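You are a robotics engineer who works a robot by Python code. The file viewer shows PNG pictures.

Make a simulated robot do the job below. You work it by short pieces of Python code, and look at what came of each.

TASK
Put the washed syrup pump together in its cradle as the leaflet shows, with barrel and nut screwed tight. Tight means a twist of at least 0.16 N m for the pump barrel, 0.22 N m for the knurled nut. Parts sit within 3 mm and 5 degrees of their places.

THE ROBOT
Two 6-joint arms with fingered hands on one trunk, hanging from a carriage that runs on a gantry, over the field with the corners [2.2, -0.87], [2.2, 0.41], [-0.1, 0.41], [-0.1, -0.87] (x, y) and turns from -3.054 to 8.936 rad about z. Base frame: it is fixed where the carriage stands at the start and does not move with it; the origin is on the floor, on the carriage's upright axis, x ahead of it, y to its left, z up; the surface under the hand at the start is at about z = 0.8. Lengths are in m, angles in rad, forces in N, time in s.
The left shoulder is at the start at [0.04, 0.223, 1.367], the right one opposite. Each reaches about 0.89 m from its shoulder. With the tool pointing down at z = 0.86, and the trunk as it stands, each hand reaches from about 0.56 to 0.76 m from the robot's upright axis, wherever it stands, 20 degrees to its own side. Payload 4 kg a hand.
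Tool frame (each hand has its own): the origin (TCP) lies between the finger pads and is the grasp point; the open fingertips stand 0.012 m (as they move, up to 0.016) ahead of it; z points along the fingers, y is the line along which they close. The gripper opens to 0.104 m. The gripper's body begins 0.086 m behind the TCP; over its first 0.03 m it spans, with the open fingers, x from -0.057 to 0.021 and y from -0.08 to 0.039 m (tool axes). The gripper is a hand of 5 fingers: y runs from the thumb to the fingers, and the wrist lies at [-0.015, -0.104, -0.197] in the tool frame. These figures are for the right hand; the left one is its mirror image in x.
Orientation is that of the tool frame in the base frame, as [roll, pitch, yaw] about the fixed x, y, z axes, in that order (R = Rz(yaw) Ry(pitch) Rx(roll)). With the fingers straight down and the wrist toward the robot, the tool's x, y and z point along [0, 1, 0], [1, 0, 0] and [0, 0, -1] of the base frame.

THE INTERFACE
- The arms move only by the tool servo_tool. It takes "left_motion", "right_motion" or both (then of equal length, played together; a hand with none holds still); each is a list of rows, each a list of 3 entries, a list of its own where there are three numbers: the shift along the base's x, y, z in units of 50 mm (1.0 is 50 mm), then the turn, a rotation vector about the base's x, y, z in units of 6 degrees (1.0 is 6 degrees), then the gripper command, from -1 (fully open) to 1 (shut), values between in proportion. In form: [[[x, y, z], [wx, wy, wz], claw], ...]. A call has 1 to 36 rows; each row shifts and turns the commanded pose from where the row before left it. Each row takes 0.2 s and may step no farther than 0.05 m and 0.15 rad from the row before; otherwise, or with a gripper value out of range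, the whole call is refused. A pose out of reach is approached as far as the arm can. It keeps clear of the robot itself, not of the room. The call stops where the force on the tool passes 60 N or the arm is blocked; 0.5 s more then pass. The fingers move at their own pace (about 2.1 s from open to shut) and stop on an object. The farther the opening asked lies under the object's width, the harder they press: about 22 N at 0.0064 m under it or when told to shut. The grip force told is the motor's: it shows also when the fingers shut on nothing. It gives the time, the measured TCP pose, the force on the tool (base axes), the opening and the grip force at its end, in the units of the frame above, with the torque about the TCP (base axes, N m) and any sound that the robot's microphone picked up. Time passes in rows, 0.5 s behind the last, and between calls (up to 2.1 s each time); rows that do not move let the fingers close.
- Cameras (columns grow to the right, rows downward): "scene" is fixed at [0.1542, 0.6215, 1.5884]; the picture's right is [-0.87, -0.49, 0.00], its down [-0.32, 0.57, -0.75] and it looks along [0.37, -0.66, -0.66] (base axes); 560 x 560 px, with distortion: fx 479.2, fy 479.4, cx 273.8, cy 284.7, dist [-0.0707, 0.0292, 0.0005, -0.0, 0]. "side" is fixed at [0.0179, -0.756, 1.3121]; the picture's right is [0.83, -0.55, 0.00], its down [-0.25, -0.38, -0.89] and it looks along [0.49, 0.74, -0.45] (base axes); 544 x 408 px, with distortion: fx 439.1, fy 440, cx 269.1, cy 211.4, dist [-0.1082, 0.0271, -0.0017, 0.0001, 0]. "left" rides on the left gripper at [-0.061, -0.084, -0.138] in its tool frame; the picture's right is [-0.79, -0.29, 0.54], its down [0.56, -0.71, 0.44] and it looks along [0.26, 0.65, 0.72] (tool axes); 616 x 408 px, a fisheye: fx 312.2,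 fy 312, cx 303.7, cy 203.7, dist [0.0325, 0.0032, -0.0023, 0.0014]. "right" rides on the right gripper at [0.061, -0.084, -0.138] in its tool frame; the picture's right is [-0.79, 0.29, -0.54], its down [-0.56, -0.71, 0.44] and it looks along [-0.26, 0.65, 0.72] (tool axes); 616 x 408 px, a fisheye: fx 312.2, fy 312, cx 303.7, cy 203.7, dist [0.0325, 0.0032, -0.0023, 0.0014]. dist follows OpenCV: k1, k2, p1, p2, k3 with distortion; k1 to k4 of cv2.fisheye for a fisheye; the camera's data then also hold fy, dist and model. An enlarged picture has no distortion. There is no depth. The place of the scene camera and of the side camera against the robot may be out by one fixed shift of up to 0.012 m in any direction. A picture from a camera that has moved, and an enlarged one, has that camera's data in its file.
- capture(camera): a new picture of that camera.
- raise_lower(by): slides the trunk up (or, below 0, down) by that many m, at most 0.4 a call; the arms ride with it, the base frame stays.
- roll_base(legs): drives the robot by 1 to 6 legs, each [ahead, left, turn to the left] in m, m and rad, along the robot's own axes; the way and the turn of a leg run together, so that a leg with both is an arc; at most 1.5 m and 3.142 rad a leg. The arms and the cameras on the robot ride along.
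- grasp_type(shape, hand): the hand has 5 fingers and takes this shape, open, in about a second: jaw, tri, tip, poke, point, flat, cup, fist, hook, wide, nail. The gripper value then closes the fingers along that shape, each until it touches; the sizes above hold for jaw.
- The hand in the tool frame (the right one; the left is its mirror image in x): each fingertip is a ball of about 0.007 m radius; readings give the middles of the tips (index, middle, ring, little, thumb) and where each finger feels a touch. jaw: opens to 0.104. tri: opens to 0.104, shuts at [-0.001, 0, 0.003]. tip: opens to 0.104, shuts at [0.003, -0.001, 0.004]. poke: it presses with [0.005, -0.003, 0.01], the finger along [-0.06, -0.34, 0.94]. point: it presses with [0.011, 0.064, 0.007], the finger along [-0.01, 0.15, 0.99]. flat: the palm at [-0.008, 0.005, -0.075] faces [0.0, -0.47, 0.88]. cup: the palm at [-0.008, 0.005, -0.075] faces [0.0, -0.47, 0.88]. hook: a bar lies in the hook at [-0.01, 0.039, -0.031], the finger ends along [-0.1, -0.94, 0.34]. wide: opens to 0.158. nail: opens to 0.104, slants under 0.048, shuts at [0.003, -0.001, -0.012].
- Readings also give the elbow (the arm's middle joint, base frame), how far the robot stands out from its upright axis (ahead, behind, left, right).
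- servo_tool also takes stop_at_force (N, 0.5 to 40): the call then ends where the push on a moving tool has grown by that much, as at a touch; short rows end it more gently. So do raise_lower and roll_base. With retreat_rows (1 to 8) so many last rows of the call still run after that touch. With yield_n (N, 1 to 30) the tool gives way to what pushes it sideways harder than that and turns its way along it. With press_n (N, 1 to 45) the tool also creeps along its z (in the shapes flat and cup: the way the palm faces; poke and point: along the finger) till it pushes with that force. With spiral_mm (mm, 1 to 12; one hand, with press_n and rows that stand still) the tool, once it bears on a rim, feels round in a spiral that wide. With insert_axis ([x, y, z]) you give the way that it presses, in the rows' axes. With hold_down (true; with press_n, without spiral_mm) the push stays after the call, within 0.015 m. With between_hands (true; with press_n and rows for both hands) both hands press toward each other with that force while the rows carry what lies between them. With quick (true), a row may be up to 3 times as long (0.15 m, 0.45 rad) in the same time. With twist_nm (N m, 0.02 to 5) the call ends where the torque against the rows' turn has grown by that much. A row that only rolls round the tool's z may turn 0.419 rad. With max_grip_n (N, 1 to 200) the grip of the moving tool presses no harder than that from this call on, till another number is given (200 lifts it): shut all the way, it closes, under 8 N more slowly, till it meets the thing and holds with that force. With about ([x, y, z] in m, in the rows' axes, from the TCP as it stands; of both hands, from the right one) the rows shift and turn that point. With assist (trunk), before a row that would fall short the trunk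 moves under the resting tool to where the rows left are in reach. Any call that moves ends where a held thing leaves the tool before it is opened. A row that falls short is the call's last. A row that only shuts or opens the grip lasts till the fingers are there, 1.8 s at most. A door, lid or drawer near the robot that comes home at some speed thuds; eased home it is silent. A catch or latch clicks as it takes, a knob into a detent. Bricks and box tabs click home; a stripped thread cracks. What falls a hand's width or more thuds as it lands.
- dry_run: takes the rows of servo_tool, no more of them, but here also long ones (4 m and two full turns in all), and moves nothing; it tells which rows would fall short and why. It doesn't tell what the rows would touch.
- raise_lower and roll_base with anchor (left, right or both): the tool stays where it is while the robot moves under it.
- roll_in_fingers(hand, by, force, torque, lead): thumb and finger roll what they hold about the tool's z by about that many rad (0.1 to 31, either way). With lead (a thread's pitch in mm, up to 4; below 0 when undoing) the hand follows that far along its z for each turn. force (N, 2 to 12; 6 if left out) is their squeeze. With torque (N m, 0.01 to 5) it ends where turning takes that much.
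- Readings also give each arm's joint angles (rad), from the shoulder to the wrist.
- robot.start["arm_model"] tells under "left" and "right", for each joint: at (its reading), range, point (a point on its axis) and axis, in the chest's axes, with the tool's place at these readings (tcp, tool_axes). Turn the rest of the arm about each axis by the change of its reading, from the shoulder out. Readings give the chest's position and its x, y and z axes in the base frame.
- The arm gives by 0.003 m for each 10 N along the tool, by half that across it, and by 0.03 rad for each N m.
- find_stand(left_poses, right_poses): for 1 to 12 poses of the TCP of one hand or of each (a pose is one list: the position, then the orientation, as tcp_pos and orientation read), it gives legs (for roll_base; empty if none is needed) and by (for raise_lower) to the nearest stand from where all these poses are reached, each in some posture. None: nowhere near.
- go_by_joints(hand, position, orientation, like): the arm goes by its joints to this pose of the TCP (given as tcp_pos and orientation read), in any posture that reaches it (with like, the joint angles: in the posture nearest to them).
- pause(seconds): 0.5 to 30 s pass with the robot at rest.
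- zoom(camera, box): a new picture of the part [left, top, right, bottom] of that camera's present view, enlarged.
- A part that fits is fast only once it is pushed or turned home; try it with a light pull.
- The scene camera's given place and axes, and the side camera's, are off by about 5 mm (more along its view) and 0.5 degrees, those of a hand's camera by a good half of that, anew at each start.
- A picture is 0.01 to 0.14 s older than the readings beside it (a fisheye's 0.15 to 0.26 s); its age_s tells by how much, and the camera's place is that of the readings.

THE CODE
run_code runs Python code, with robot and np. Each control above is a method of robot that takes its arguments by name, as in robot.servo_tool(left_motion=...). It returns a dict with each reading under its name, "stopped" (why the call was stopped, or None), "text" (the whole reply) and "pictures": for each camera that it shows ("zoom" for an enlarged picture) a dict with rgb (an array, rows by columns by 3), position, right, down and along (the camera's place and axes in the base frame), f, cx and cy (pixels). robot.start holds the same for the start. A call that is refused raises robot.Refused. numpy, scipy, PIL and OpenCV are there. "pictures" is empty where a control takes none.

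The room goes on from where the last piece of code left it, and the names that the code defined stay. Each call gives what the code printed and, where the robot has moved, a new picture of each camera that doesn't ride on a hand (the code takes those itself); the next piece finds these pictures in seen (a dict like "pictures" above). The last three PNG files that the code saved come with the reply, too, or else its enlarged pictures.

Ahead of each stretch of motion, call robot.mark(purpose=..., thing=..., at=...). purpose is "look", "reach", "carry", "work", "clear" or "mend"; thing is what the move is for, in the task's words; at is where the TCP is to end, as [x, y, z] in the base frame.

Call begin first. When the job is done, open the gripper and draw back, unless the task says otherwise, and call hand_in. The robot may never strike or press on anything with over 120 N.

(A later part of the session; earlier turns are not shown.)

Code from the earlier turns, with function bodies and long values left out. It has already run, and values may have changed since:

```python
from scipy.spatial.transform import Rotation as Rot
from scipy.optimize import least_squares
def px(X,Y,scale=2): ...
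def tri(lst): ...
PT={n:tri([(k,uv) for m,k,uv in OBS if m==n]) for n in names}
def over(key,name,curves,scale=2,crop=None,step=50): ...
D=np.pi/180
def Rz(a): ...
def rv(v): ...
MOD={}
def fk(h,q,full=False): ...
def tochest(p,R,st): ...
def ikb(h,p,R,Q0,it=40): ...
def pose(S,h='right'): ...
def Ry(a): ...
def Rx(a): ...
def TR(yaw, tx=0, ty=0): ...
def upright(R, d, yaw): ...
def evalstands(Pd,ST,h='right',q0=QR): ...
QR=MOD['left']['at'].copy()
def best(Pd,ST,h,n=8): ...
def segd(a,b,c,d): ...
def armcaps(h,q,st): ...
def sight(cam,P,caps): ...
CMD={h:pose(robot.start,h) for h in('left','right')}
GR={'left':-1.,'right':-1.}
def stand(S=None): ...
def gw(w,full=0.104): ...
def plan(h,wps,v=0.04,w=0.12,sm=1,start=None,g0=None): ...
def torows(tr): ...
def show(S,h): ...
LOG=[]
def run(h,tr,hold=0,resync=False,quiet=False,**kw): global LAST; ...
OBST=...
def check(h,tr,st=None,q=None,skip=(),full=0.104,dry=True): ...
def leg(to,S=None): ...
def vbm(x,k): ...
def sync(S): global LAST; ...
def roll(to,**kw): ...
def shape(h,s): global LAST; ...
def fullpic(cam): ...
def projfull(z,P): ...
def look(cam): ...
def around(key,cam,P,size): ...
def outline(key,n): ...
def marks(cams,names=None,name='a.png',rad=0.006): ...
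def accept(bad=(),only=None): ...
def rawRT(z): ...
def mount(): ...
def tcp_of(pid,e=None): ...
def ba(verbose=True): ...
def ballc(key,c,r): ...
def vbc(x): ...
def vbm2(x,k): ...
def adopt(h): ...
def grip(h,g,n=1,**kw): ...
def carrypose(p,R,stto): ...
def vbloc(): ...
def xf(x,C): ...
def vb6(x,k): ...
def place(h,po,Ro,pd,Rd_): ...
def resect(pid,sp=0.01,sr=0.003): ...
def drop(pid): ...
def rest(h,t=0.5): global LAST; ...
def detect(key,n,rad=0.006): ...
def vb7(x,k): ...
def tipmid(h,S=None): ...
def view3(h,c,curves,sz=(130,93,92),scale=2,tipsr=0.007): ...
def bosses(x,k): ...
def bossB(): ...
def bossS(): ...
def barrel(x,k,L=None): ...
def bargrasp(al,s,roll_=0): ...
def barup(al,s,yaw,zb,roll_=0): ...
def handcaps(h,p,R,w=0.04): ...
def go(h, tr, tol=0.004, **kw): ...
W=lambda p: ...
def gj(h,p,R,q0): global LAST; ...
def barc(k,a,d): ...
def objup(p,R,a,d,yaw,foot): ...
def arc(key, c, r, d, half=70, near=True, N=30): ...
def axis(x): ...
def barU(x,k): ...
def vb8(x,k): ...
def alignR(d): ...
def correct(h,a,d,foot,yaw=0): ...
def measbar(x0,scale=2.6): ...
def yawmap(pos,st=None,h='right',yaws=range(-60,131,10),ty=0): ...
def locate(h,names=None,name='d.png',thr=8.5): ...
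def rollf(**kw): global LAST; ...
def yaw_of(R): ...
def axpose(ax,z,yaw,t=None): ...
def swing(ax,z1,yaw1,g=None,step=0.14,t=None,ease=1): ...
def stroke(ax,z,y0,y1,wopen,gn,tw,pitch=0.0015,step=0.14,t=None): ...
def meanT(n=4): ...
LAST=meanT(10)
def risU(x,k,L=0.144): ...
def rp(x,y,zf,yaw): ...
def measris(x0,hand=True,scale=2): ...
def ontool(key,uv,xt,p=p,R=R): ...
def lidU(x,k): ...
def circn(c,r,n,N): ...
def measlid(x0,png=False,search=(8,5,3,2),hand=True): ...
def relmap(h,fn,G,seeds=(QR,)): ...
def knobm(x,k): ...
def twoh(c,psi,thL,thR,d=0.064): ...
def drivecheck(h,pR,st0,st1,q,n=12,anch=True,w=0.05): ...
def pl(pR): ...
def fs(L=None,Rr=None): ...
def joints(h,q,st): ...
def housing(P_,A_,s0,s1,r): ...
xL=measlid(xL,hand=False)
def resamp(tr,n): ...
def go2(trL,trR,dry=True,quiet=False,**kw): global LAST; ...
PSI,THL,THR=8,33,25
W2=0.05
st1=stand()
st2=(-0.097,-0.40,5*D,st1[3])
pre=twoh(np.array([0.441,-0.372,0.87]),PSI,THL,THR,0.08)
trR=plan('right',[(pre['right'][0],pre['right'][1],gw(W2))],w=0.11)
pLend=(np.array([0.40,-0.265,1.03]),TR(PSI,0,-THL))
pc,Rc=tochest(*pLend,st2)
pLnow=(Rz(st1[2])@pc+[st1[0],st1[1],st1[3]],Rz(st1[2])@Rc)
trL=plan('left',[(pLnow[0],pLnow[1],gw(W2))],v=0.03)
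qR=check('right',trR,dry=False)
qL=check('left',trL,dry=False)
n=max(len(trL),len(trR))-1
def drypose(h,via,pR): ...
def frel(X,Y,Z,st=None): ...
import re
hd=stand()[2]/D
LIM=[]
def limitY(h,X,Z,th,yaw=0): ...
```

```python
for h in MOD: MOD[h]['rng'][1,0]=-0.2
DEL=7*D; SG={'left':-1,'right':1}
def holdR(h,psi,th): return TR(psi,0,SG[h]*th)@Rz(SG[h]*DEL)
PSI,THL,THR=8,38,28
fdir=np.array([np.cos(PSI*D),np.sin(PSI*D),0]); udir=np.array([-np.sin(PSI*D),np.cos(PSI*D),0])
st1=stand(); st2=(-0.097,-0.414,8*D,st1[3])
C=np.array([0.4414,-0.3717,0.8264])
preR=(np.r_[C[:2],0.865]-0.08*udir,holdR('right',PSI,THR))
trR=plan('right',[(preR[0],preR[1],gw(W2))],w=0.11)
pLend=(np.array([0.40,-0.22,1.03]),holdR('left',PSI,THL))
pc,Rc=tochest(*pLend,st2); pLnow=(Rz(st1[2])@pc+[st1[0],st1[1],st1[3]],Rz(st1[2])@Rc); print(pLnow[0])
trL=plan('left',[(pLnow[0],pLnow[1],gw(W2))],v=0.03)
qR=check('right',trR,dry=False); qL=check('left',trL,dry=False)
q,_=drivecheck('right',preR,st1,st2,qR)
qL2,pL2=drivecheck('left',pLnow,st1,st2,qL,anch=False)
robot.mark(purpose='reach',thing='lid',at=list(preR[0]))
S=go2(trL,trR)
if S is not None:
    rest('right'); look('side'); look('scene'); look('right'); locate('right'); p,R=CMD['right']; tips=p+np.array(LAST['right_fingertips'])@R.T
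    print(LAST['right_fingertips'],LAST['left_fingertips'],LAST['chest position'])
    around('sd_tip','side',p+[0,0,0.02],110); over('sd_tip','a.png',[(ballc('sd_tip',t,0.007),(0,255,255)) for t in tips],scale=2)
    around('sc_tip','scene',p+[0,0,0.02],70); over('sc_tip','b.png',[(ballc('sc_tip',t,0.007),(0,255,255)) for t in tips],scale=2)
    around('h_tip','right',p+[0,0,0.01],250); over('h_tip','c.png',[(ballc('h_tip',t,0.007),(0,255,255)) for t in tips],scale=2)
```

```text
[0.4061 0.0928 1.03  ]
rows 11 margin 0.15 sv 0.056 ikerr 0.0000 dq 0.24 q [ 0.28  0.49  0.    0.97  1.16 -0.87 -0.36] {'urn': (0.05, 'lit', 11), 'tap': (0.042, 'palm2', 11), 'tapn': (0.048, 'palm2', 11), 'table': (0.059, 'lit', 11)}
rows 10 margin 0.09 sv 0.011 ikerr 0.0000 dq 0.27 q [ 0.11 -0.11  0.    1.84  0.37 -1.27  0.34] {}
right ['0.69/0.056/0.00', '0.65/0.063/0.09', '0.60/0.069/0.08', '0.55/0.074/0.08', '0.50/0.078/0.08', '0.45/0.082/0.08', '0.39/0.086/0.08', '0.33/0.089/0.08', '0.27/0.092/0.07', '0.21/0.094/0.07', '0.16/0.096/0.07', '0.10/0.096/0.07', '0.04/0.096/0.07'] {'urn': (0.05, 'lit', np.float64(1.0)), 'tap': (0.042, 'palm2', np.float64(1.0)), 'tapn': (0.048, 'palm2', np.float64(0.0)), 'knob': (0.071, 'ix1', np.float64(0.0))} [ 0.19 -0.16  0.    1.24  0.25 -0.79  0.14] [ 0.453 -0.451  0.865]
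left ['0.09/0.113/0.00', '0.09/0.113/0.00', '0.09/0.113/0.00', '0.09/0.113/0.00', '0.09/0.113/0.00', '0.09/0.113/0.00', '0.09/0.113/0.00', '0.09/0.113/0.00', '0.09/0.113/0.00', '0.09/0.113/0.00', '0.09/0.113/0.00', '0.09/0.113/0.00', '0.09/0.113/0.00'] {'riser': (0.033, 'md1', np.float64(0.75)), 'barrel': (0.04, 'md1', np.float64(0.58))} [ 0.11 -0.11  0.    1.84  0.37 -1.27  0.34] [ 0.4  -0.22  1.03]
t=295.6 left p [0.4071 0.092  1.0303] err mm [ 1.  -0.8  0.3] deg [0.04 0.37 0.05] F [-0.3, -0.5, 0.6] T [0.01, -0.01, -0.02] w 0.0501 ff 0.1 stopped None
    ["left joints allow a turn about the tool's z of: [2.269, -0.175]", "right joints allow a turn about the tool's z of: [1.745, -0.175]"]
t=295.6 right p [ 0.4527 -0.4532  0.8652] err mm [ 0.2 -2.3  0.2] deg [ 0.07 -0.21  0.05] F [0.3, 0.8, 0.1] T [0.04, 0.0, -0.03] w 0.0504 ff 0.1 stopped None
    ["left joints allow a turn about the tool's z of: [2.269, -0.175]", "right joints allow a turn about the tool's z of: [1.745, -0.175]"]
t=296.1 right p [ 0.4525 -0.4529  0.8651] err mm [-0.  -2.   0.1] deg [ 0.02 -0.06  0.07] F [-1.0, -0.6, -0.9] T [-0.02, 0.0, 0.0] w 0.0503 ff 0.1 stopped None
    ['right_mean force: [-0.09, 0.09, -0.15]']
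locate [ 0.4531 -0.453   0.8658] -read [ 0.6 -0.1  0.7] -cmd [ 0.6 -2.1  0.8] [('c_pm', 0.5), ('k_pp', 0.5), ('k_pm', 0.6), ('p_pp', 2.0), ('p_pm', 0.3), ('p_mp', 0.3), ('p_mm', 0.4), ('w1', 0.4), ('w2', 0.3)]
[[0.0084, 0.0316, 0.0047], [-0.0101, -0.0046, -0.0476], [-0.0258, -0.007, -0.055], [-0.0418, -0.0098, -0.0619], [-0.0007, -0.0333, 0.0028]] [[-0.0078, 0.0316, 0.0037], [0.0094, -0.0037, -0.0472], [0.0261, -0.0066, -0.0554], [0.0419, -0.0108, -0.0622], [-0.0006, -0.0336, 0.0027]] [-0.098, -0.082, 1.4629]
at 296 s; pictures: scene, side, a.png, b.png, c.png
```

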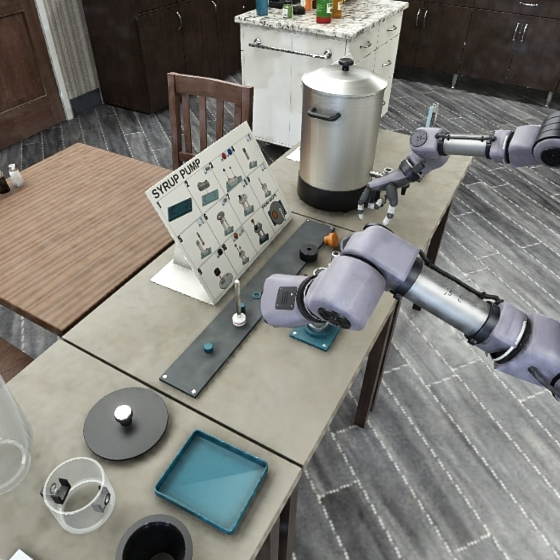

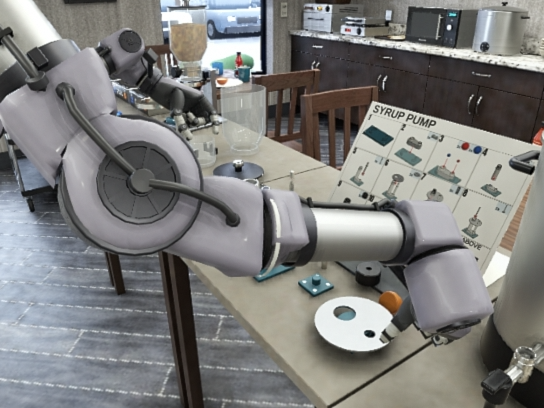

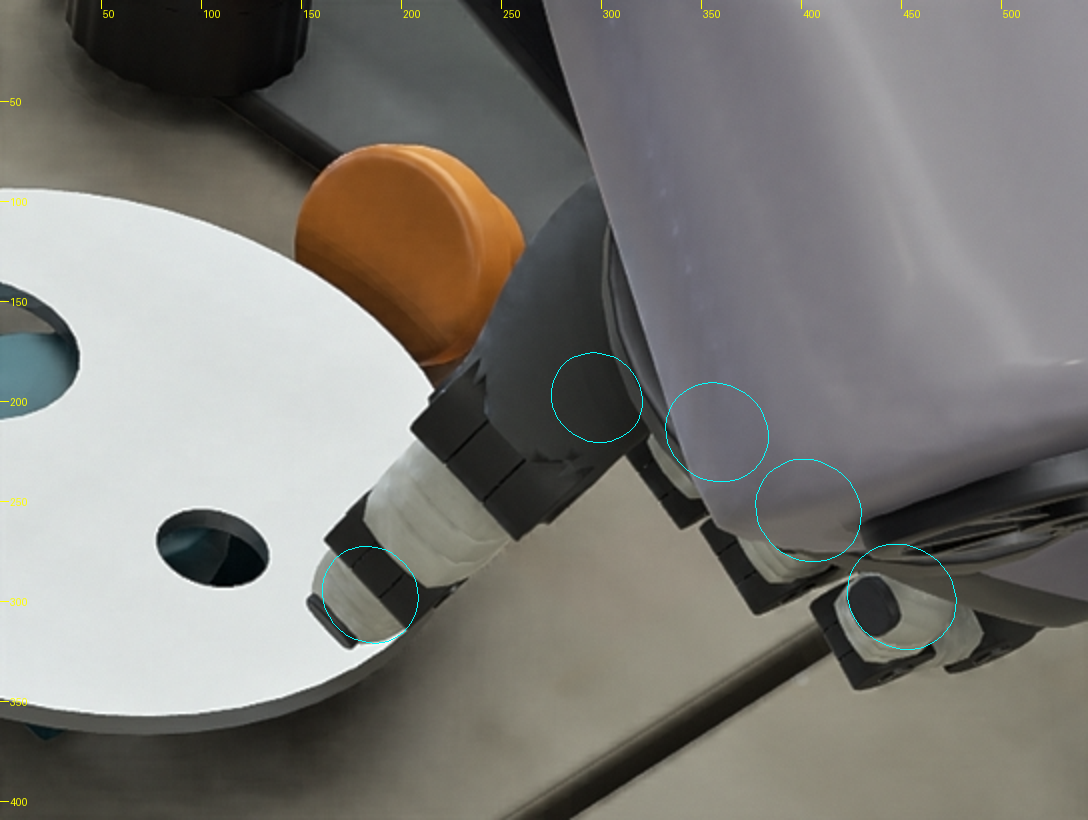

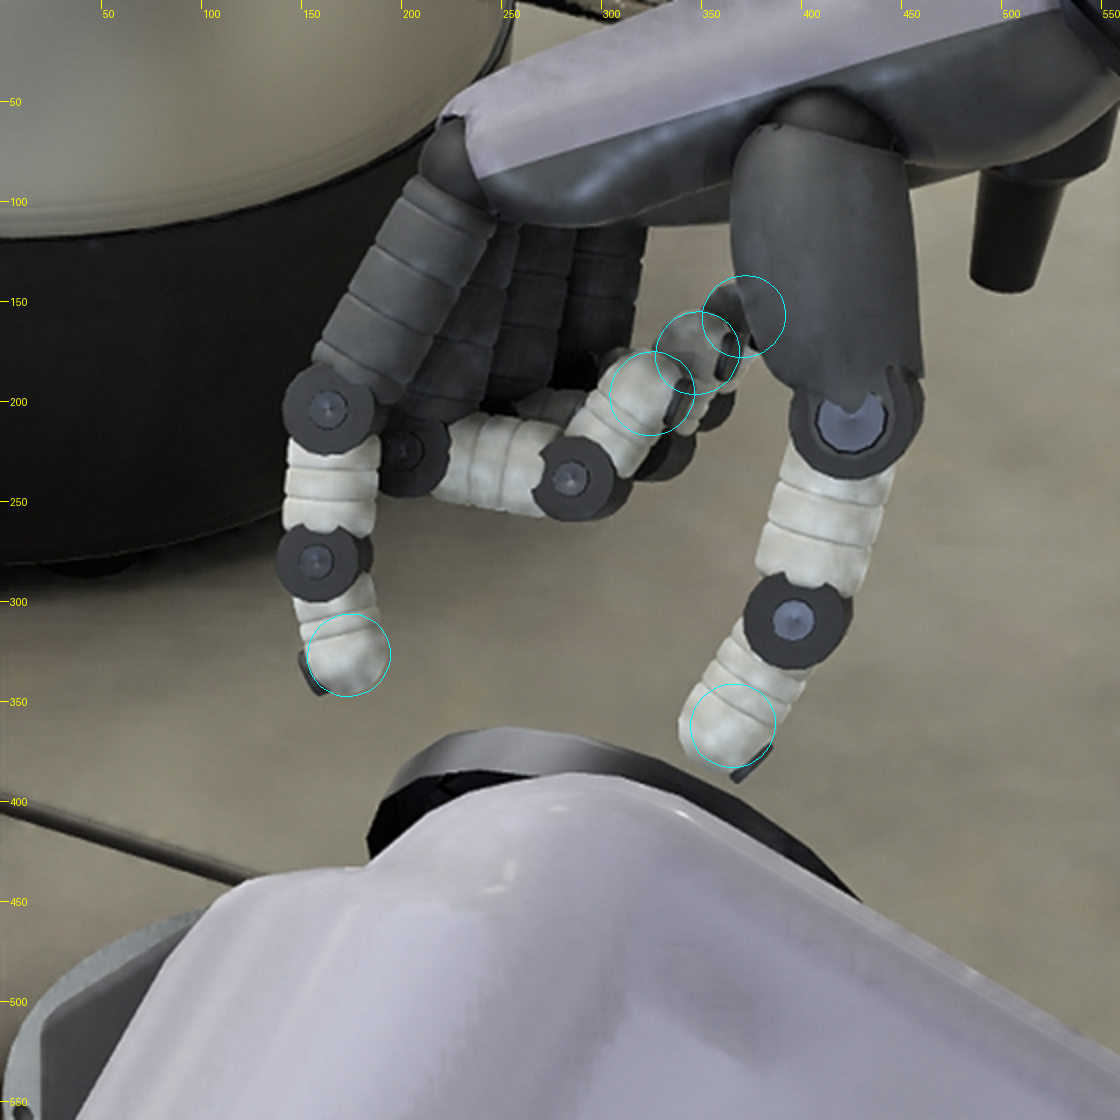

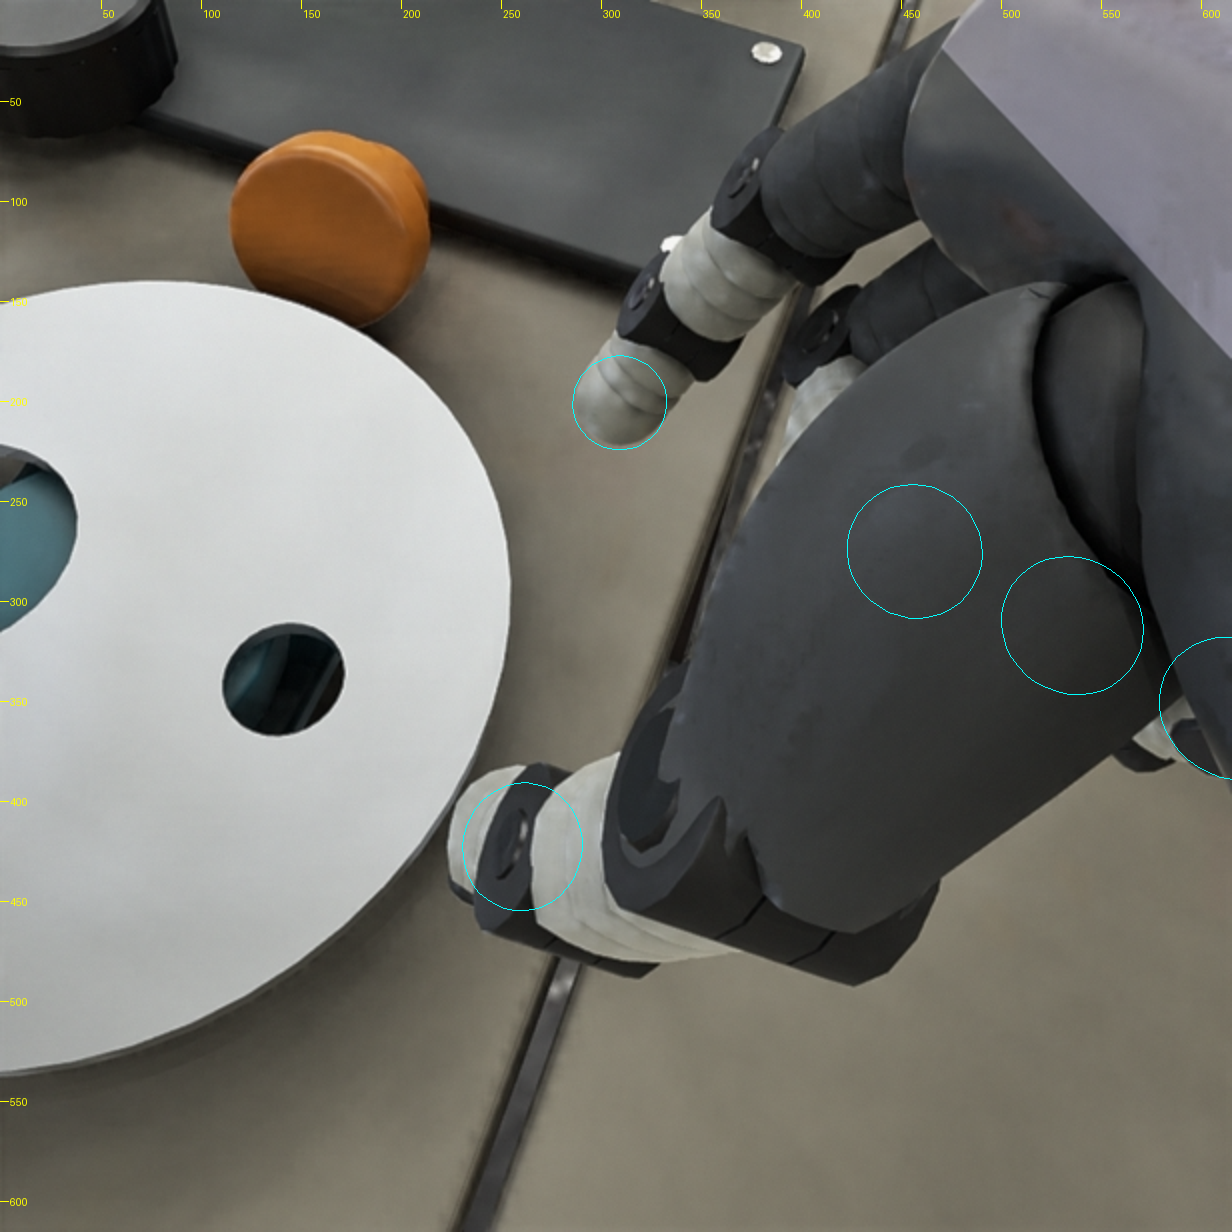

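```python
for n,uv,xt in [('ixDIP',(316,561),0.0165),('ixPIP',(327,410),0.0185),('thIP',(793,620),0.009),('thMCP',(851,417),0.013),('midPIP',(403,452),-0.002),('midDIP',(570,479),-0.003),('thball',(727,722),0.0),('ixball',(346,652),0.008)]:
    print(n,ontool('sc_tip',px(*uv,2),xt,p,R).round(4))
print('thIP',R.T@(tri([('sc_tip',px(793,620)),('h_tip',px(517,835))])-p),'ixDIP',R.T@(tri([('sc_tip',px(316,561)),('h_tip',px(645,292))])-p))
S=roll(st2[:3],anchor='right'); print(S['text'])
```

```text
ixDIP [ 0.0165  0.0386 -0.0102]
ixPIP [ 0.0185  0.0421 -0.0353]
thIP [ 0.009  -0.0409 -0.0172]
thMCP [ 0.013  -0.043  -0.0517]
midPIP [-0.002   0.033  -0.0298]
midDIP [-0.003   0.004  -0.0313]
thball [ 0.     -0.0324  0.0024]
ixball [0.008  0.0322 0.0044]
thIP [ 0.0086 -0.0405 -0.0173] ixDIP [ 0.0164  0.0387 -0.0103]
base [-0.1012, -0.4146, 0.143] [-0.0957, -0.4107, 1.4621] [[0.9901, 0.1401, 0.0], [-0.1401, 0.9901, 0.0], [0.0, 0.0, 1.0]] None [ 0.4007 -0.2162  1.0301] [ 0.4532 -0.4493  0.8652]
clock: 303.3
left_tcp_pos: [0.4007, -0.2162, 1.0301]
left_orientation: [-3.042, 0.654, 1.87]
left_force: [0.4, 1.1, 0.5]
left_torque: [-0.01, 0.03, 0.01]
left_width: 0.0503
left_finger_force: 0.0
left_shape: tip
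left_fingertips: [[-0.0078, 0.0316, 0.0037], [0.0094, -0.0037, -0.0472], [0.0261, -0.0066, -0.0554], [0.0419, -0.0108, -0.0622], [-0.0006, -0.0336, 0.0027]]
left_joint angles: [0.106, -0.112, 0.0, 1.845, 0.368, -1.278, 0.339]
left_elbow: [-0.0205, -0.2168, 1.1254]
right_tcp_pos: [0.4532, -0.4493, 0.8652]
right_orientation: [-3.079, -0.484, 1.571]
right_force: [0.6, 0.4, 0.3]
right_torque: [0.02, 0.01, 0.01]
right_width: 0.0499
right_finger_force: 0.1
right_shape: tip
right_fingertips: [[0.0084, 0.0316, 0.0047], [-0.0101, -0.0046, -0.0476], [-0.0258, -0.007, -0.055], [-0.0418, -0.0098, -0.0619], [-0.0007, -0.0333, 0.0028]]
right_joint angles: [0.183, -0.155, 0.0, 1.25, 0.25, -0.785, 0.147]
right_elbow: [0.0564, -0.5617, 1.1345]
trunk travel left (down, up): [-0.795, 0.005]
robot x, y, heading: [-0.1012, -0.4146, 0.143]
stands out: [0.593, 0.094, 0.297, 0.286]
chest position: [-0.0957, -0.4107, 1.4621]
chest axes: [[0.9901, 0.1401, 0.0], [-0.1401, 0.9901, 0.0], [0.0, 0.0, 1.0]]
at 303 s; pictures: scene, side
```

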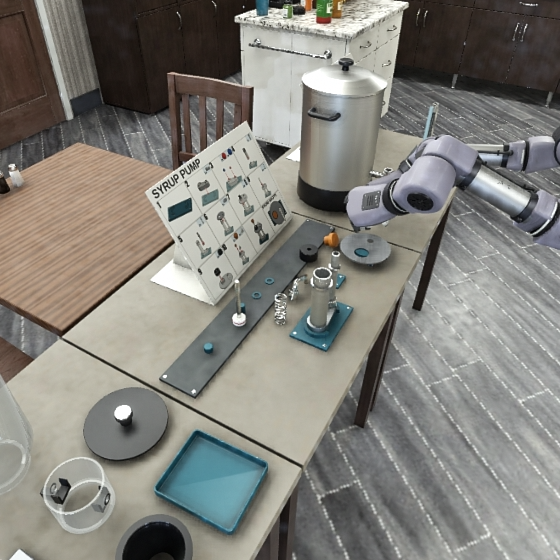

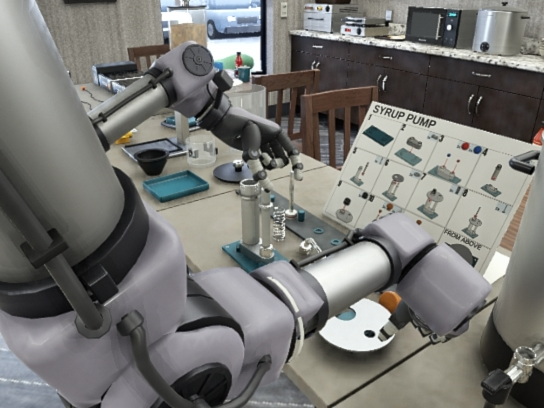

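```python
look('left'); locate('left'); look('right'); locate('right')
def fcaps(h):
    m=np.array([SG[h],1,1.])
    return [(np.array([0.008,0.0318,0.0042])*m,np.array([0.0098,0.0386,-0.0102])*m,0.0068),(np.array([0.0,-0.0332,0.0026])*m,np.array([0.001,-0.0407,-0.0172])*m,0.0075)]
def gaps(h,p,R,C,full=False):
    # distance of the two distal capsules to the lid (a disc, top centre C, 4 mm thick)
    out=[]
    for a,b,r in fcaps(h):
        s=np.linspace(0,1,81)[:,None]; P=p+(a+(b-a)*s)@R.T; rad=np.linalg.norm(P[:,:2]-C[:2],axis=1)
        dr=np.maximum(rad-0.0661,0); dz=np.maximum(np.abs(P[:,2]-(C[2]-0.002))-0.002,0); d=np.hypot(dr,dz)-r; i=d.argmin()
        out.append((d[i],s[i,0]*np.linalg.norm(b-a),np.degrees(np.arctan2(dz[i],dr[i])),0.0661-(rad[0]-r),P[0,2]-r,P[i]) if full else d[i])
    return out
def touchpose(h,R,C,zlow=0.8045,gap=0.0):
    z=zlow-min((R@a)[2]-r for a,b,r in fcaps(h))
    x0=C[:2]-SG[h]*0.075*udir[:2]
    s=least_squares(lambda x:np.array(gaps(h,np.r_[x,z],R,C))-gap,x0,x_scale=0.001,diff_step=1e-5)
    return np.r_[s.x,z]
HP={}
for h,th in (('left',THL),('right',THR)):
    R=holdR(h,PSI,th); p=touchpose(h,R,C); HP[h]=(p,R)
    print(h,p,(p-C)@udir,(p-C)@fdir)
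    for g in gaps(h,p,R,C,True): print('   gap %.4f along %.4f normal %.0f overlap %.4f low %.4f'%g[:5],'fwd %.4f'%((g[5]-C)@fdir))
    m=np.array([SG[h],1,1.])
    for n,c,r in (('lit',(-0.047,0.015,-0.0455),0.0095),('litD',(-0.044,-0.005,-0.048),0.009),('ring',(-0.029,0.0255,-0.0355),0.0105),('ringD',(-0.027,0.0,-0.037),0.01),('mid',(-0.01,0.033,-0.03),0.0105)):
        w=p+R@(np.array(c)*m); print('   ',n,w.round(4),'low %.4f'%(w[2]-r),'peg %.3f'%(np.linalg.norm(w[:2]-[0.472,-0.235])-r-0.007))
    check(h,[(p,R,0)],dry=False,q=QR)
```

```text
locate [ 0.4008 -0.2169  1.0303] -read [ 0.1 -0.7  0.2] -cmd [ 0.1 -0.7  0.2] [('c_mm', 0.5), ('k_pm', 0.7), ('k_mm', 0.3), ('p_pm', 0.5)]
locate [ 0.4534 -0.4493  0.8659] -read [ 0.2 -0.   0.7] -cmd [ 0.2 -0.   0.7] [('c_pm', 0.3), ('k_pp', 0.1), ('k_pm', 0.7), ('p_pp', 1.6), ('p_pm', 0.5), ('p_mp', 0.4), ('p_mm', 0.4), ('w1', 0.2), ('w2', 0.1)]
left [ 0.4311 -0.3092  0.8121] 0.06337793676277248 -0.0015196024472355818
   gap 0.0000 along 0.0088 normal 42 overlap 0.0075 low 0.8045 fwd 0.0349
   gap 0.0000 along 0.0066 normal 38 overlap 0.0056 low 0.8050 fwd -0.0368
    lit [ 0.4309 -0.2423  0.8181] low 0.8086 peg 0.025
    litD [ 0.412  -0.2477  0.8234] low 0.8144 peg 0.045
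    ring [ 0.4461 -0.2596  0.8204] low 0.8099 peg 0.018
    ringD [ 0.4217 -0.2661  0.8248] low 0.8148 peg 0.042
    mid [ 0.4582 -0.2756  0.8272] low 0.8167 peg 0.025
rows 0 margin 0.00 sv 0.057 ikerr 0.0136 dq 0.00 q [ 0.31 -0.2   0.    0.86  0.52 -0.53 -0.03] {'peg': (0.013, 'lit', 0), 'table': (-0.004, 'lit', 0)}
right [ 0.449  -0.4362  0.8131] -0.0649273734789528 -0.0014438864048275679
   gap 0.0000 along 0.0090 normal 33 overlap 0.0059 low 0.8045 fwd 0.0350
   gap 0.0000 along 0.0069 normal 30 overlap 0.0043 low 0.8052 fwd -0.0368
    lit [ 0.467  -0.4985  0.8305] low 0.8210 peg 0.247
    litD [ 0.4472 -0.4976  0.8353] low 0.8263 peg 0.248
    ring [ 0.4768 -0.4776  0.8295] low 0.8190 peg 0.225
    ringD [ 0.4515 -0.4773  0.8332] low 0.8232 peg 0.226
    mid [ 0.4839 -0.4579  0.833 ] low 0.8225 peg 0.206
rows 0 margin 0.05 sv 0.073 ikerr 0.0000 dq 0.00 q [ 0.25 -0.15  0.    1.    0.31 -0.6   0.08] {'tap': (0.03, 'wr6', 0), 'tapn': (0.04, 'wr6', 0), 'knob': (0.052, 'ix1', 0), 'table': (0.007, 'lit', 0)}
at 303 s; pictures: d.png
```

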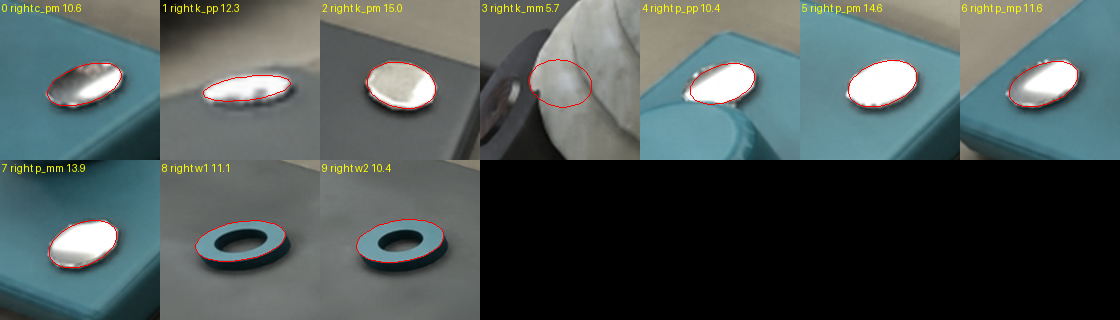

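```python
def holdR(h,psi,th,dl): return TR(psi,0,SG[h]*th)@Rz(SG[h]*dl*D)
def q_of(h,p,R,st=None):
    pc,Rc=tochest(p,R,st or stand()); lo=MOD[h]['rng'][1,0]; MOD[h]['rng'][1,0]=-0.6
    Q,e,mg,sv=ikb(h,pc[None],Rc[None],QR[None],80); MOD[h]['rng'][1,0]=lo
    return Q[0],e[0]
def clear(h,p,R,q,names,st=None):
    return {o:round(float(min(segd(a,b,np.array(OBST[o][0],float),np.array(OBST[o][1],float))-r-OBST[o][2] for n,a,b,r in armcaps(h,q,st or stand())+handcaps(h,p,R,0.05))),3) for o in names}
for h,ths in (('left',(38,41)),('right',(28,32))):
  for th in ths:
    for dl in (7,3,0,-3):
        R=holdR(h,PSI,th,dl); p=touchpose(h,R,C); q,e=q_of(h,p,R); q2,_=q_of(h,p+[0,0,0.02],R)
        G=gaps(h,p,R,C,True); m=np.array([SG[h],1,1.])
        w=p+R@(np.array((-0.047,0.015,-0.0455))*m); w2=p+R@(np.array((-0.029,0.0255,-0.0355))*m)
        print(h,th,dl,'q2 %.3f %.3f e %.4f'%(q[1],q2[1],e),'fwd',[round(float((g[5]-C)@fdir),3) for g in G],'ovl',[round(float(g[3]),4) for g in G],'lit %.4f ring %.4f peg %.3f'%(w[2]-0.0095,w2[2]-0.0105,np.linalg.norm(w2[:2]-[0.472,-0.235])-0.0175),clear(h,p,R,q,['tap','riser']))
```

```text
left 38 7 q2 -0.216 -0.232 e 0.0000 fwd [0.035, -0.037] ovl [0.0075, 0.0056] lit 0.8086 ring 0.8099 peg 0.018 {'tap': 0.285, 'riser': 0.072}
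left 38 3 q2 -0.194 -0.211 e 0.0000 fwd [0.04, -0.031] ovl [0.0053, 0.0062] lit 0.8100 ring 0.8118 peg 0.012 {'tap': 0.288, 'riser': 0.063}
left 38 0 q2 -0.177 -0.194 e 0.0000 fwd [0.043, -0.026] ovl [0.0035, 0.0063] lit 0.8115 ring 0.8137 peg 0.009 {'tap': 0.29, 'riser': 0.057}
left 38 -3 q2 -0.160 -0.179 e 0.0000 fwd [0.046, -0.021] ovl [0.0018, 0.0064] lit 0.8131 ring 0.8156 peg 0.007 {'tap': 0.289, 'riser': 0.051}
left 41 7 q2 -0.194 -0.210 e 0.0000 fwd [0.035, -0.037] ovl [0.008, 0.006] lit 0.8048 ring 0.8072 peg 0.018 {'tap': 0.284, 'riser': 0.068}
left 41 3 q2 -0.170 -0.188 e 0.0000 fwd [0.04, -0.031] ovl [0.0054, 0.0067] lit 0.8064 ring 0.8092 peg 0.012 {'tap': 0.287, 'riser': 0.06}
left 41 0 q2 -0.153 -0.171 e 0.0000 fwd [0.043, -0.026] ovl [0.0033, 0.0068] lit 0.8080 ring 0.8112 peg 0.008 {'tap': 0.29, 'riser': 0.053}
left 41 -3 q2 -0.135 -0.155 e 0.0000 fwd [0.046, -0.021] ovl [0.0014, 0.0069] lit 0.8097 ring 0.8133 peg 0.006 {'tap': 0.289, 'riser': 0.047}
right 28 7 q2 -0.154 -0.163 e 0.0000 fwd [0.035, -0.037] ovl [0.0059, 0.0043] lit 0.8210 ring 0.8190 peg 0.225 {'tap': 0.03, 'riser': 0.289}
right 28 3 q2 -0.135 -0.144 e 0.0000 fwd [0.039, -0.032] ovl [0.0048, 0.0048] lit 0.8218 ring 0.8201 peg 0.223 {'tap': 0.024, 'riser': 0.287}
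right 28 0 q2 -0.121 -0.130 e 0.0000 fwd [0.043, -0.027] ovl [0.0037, 0.0049] lit 0.8229 ring 0.8215 peg 0.222 {'tap': 0.019, 'riser': 0.286}
right 28 -3 q2 -0.107 -0.116 e 0.0000 fwd [0.046, -0.023] ovl [0.0027, 0.005] lit 0.8241 ring 0.8230 peg 0.220 {'tap': 0.015, 'riser': 0.285}
right 32 7 q2 -0.125 -0.135 e 0.0000 fwd [0.035, -0.037] ovl [0.0065, 0.0048] lit 0.8161 ring 0.8154 peg 0.226 {'tap': 0.02, 'riser': 0.288}
right 32 3 q2 -0.106 -0.115 e 0.0000 fwd [0.039, -0.031] ovl [0.005, 0.0054] lit 0.8171 ring 0.8168 peg 0.224 {'tap': 0.013, 'riser': 0.287}
right 32 0 q2 -0.091 -0.100 e 0.0000 fwd [0.043, -0.027] ovl [0.0037, 0.0055] lit 0.8184 ring 0.8184 peg 0.222 {'tap': 0.008, 'riser': 0.286}
right 32 -3 q2 -0.076 -0.086 e 0.0000 fwd [0.046, -0.023] ovl [0.0024, 0.0056] lit 0.8198 ring 0.8201 peg 0.221 {'tap': 0.003, 'riser': 0.285}
at 303 s; pictures: none, as the robot has not moved
```

```python
print({k:np.round(PT[k],4) for k in PT if k.startswith('p_')})
HP={}
for h,th,dl in (('left',40.5,3.5),('right',30,5)):
    R=holdR(h,PSI,th,dl); HP[h]=(touchpose(h,R,C,0.805),R)
out={h:-SG[h]*udir for h in SG}; z=np.array([0,0,1.])
T={}
for h in SG:
    p,R=HP[h]; o=out[h]
    w=[(p+0.014*o+0.022*z,R,None,0.03),(p+0.010*o+0.009*z,R,None,0.008),(p+0.005*o,R,None,0.005)]
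    if h=='left': w=[(p+0.045*o+0.11*z,R,None,0.035)]+w
    T[h]=plan(h,w,sm=2)
    print(h,len(T[h]),'min gap',np.round([min(gaps(h,a,b,C)) for a,b,g in T[h]],4))
    check(h,T[h],dry=False)
robot.mark(purpose='reach',thing='lid',at=list(HP['left'][0]))
n=len(T['left'])-1
# the right hand's way is short: it starts later, so that both arrive together
T['right']=[T['right'][0]]*(len(T['left'])-len(T['right']))+T['right']
print(robot.dry_run(left_motion=torows(T['left']),right_motion=torows(T['right']))['text'])
```

```text
{'p_mm': array([ 0.4551, -0.2512,  0.8094]), 'p_mp': array([ 0.455 , -0.2192,  0.8094]), 'p_pm': array([ 0.4871, -0.2513,  0.8094]), 'p_pp': array([ 0.4871, -0.2192,  0.8095])}
left 14 min gap [0.2143 0.2064 0.1827 0.1512 0.1203 0.0897 0.0611 0.0338 0.0129 0.0047 0.0027 0.0021 0.0028 0.0032]
rows 13 margin 0.03 sv 0.047 ikerr 0.0000 dq 0.13 q [ 0.34 -0.17  0.    0.81  0.74 -0.55 -0.22] {'riser': (0.021, 'palm2', 4), 'nut': (0.056, 'ix0', 13), 'spout': (0.05, 'lit', 12), 'peg': (0.007, 'lit', 13), 'table': (-0.005, 'lit', 13)}
right 8 min gap [0.0336 0.0271 0.013  0.0052 0.0031 0.003  0.0034 0.0036]
rows 7 margin 0.05 sv 0.069 ikerr 0.0000 dq 0.08 q [ 0.26 -0.12  0.    0.98  0.45 -0.61 -0.03] {'urn': (0.049, 'lit', 2), 'tap': (0.016, 'wr6', 4), 'tapn': (0.026, 'wr6', 4), 'knob': (0.053, 'ix1', 7), 'table': (0.005, 'lit', 7)}
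every row is in reach
left fingertips at the last pose, as now bent (base frame): [[0.468, -0.304, 0.814], [0.426, -0.265, 0.842], [0.419, -0.248, 0.838], [0.413, -0.232, 0.833], [0.403, -0.31, 0.812]]
right fingertips at the last pose, as now bent (base frame): [[0.483, -0.429, 0.812], [0.452, -0.473, 0.85], [0.45, -0.49, 0.848], [0.448, -0.508, 0.846], [0.42, -0.441, 0.812]]
at 303 s; pictures: scene, side
```

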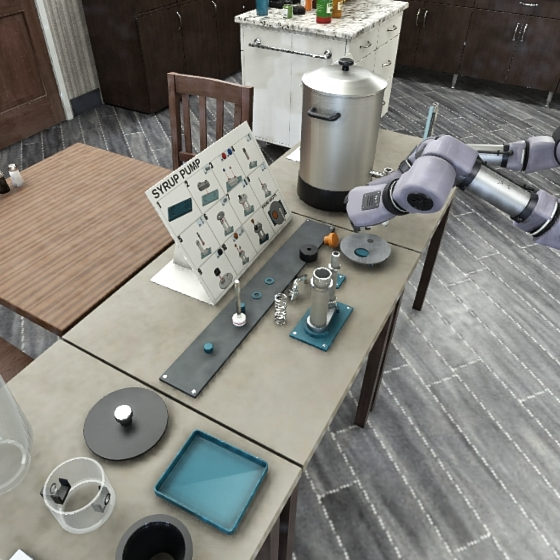

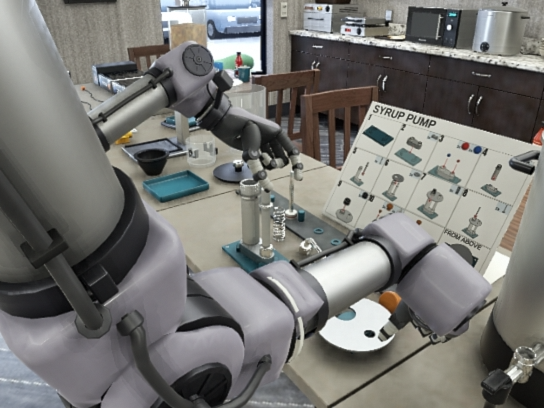

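```python
HP={}
for h,th,dl in (('left',40,3.5),('right',29,5)):
    R=holdR(h,PSI,th,dl); HP[h]=(touchpose(h,R,C,0.8058),R)
T={}
for h in SG:
    p,R=HP[h]; o=out[h]
    w=[(p+0.015*o+0.022*z,R,None,0.03),(p+0.010*o+0.009*z,R,None,0.008),(p+0.005*o+0.001*z,R,None,0.005)]
    if h=='left': w=[(p+0.048*o+0.11*z-0.015*fdir,R,None,0.035)]+w
    T[h]=plan(h,w,sm=2); check(h,T[h],dry=False)
T['right']=[T['right'][0]]*(len(T['left'])-len(T['right']))+T['right']
k=len(T['left'])-6
S=go2(T['left'][:k+1],T['right'][:k+1]) if False else go2(T['left'],T['right'])
rest('left')
print(LAST.get('left_touch'),LAST.get('right_touch'),LAST['left_mean force'],LAST['right_mean force'],LAST['chest position'])
for h in SG:
    look(h); locate(h); p,R=CMD[h]; tips=p+np.array(LAST[h+'_fingertips'])@R.T
    k='h_'+h; around(k,h,np.r_[C[:2]*0.5+p[:2]*0.5,0.82],300)
    over(k,'a.png' if h=='left' else 'b.png',[(c_,(255,0,0)) for c_ in lidU(xL,k)]+[(ballc(k,t,0.007),(0,255,255)) for t in tips[[0,4]]],scale=2)
    print(h,np.round(gaps(h,p,R,C),4),p-HP[h][0])
look('scene'); around('sc','scene',C+[0,0.03,0],130); over('sc','c.png',[(c_,(255,0,0)) for c_ in lidU(xL,'sc')],scale=2)
```

```text
rows 13 margin 0.03 sv 0.050 ikerr 0.0000 dq 0.14 q [ 0.33 -0.17  0.    0.83  0.71 -0.56 -0.2 ] {'riser': (0.022, 'lit', 3), 'nut': (0.056, 'ix0', 12), 'spout': (0.051, 'lit', 13), 'peg': (0.009, 'lit', 13), 'table': (-0.003, 'lit', 13)}
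rows 7 margin 0.05 sv 0.072 ikerr 0.0000 dq 0.08 q [ 0.25 -0.13  0.    1.    0.41 -0.61 -0.01] {'urn': (0.048, 'lit', 2), 'tap': (0.018, 'wr6', 4), 'tapn': (0.029, 'wr6', 5), 'knob': (0.053, 'ix1', 7), 'table': (0.008, 'lit', 7)}
t=306.3 left p [ 0.4344 -0.3015  0.8144] err mm [-1.5  0.2 -0.6] deg [-0.05 -0.17  0.01] F [0.2, -0.4, -0.6] T [0.01, -0.01, 0.0] w 0.0503 ff 0.1 stopped None
    ["left joints allow a turn about the tool's z of: [0.175, 0.0]", "right joints allow a turn about the tool's z of: [0.175, -0.698]"]
t=306.3 right p [ 0.4528 -0.4407  0.8146] err mm [ 0.1  0.8 -0.6] deg [-0.06  0.06 -0.18] F [-0.1, -0.2, -0.4] T [0.0, -0.01, 0.02] w 0.0499 ff 0.0 stopped None
    ["left joints allow a turn about the tool's z of: [0.175, 0.0]", "right joints allow a turn about the tool's z of: [0.175, -0.698]"]
t=306.8 left p [ 0.4347 -0.3014  0.8147] err mm [-1.2  0.3 -0.3] deg [-0.05 -0.17  0.01] F [0.0, 0.4, 0.5] T [0.0, 0.0, 0.02] w 0.0503 ff 0.0 stopped None
    ['left_mean force: [-0.4, 0.11, -0.49]']
None None [-0.4, 0.11, -0.49] [0.28, 0.14, -0.34] [-0.0957, -0.4107, 1.4621]
locate [ 0.4353 -0.3014  0.8146] -read [ 0.6  0.  -0.1] -cmd [-0.6  0.4 -0.4] [('k_pm', 0.3), ('k_mm', 0.6), ('w1', 0.3), ('w2', 0.3)]
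left [0.0028 0.0036] [-0.0013  0.0053  0.0006]
locate [ 0.4532 -0.4407  0.8151] -read [0.3 0.2 0.4] -cmd [ 0.5  0.7 -0.1] [('k_pp', 0.3), ('k_pm', 0.5), ('k_mm', 0.3), ('w1', 0.3), ('w2', 0.4)]
right [0.003  0.0026] [ 0.0012 -0.0042  0.0009]
at 307 s; pictures: scene, side, d.png, b.png, c.png
```

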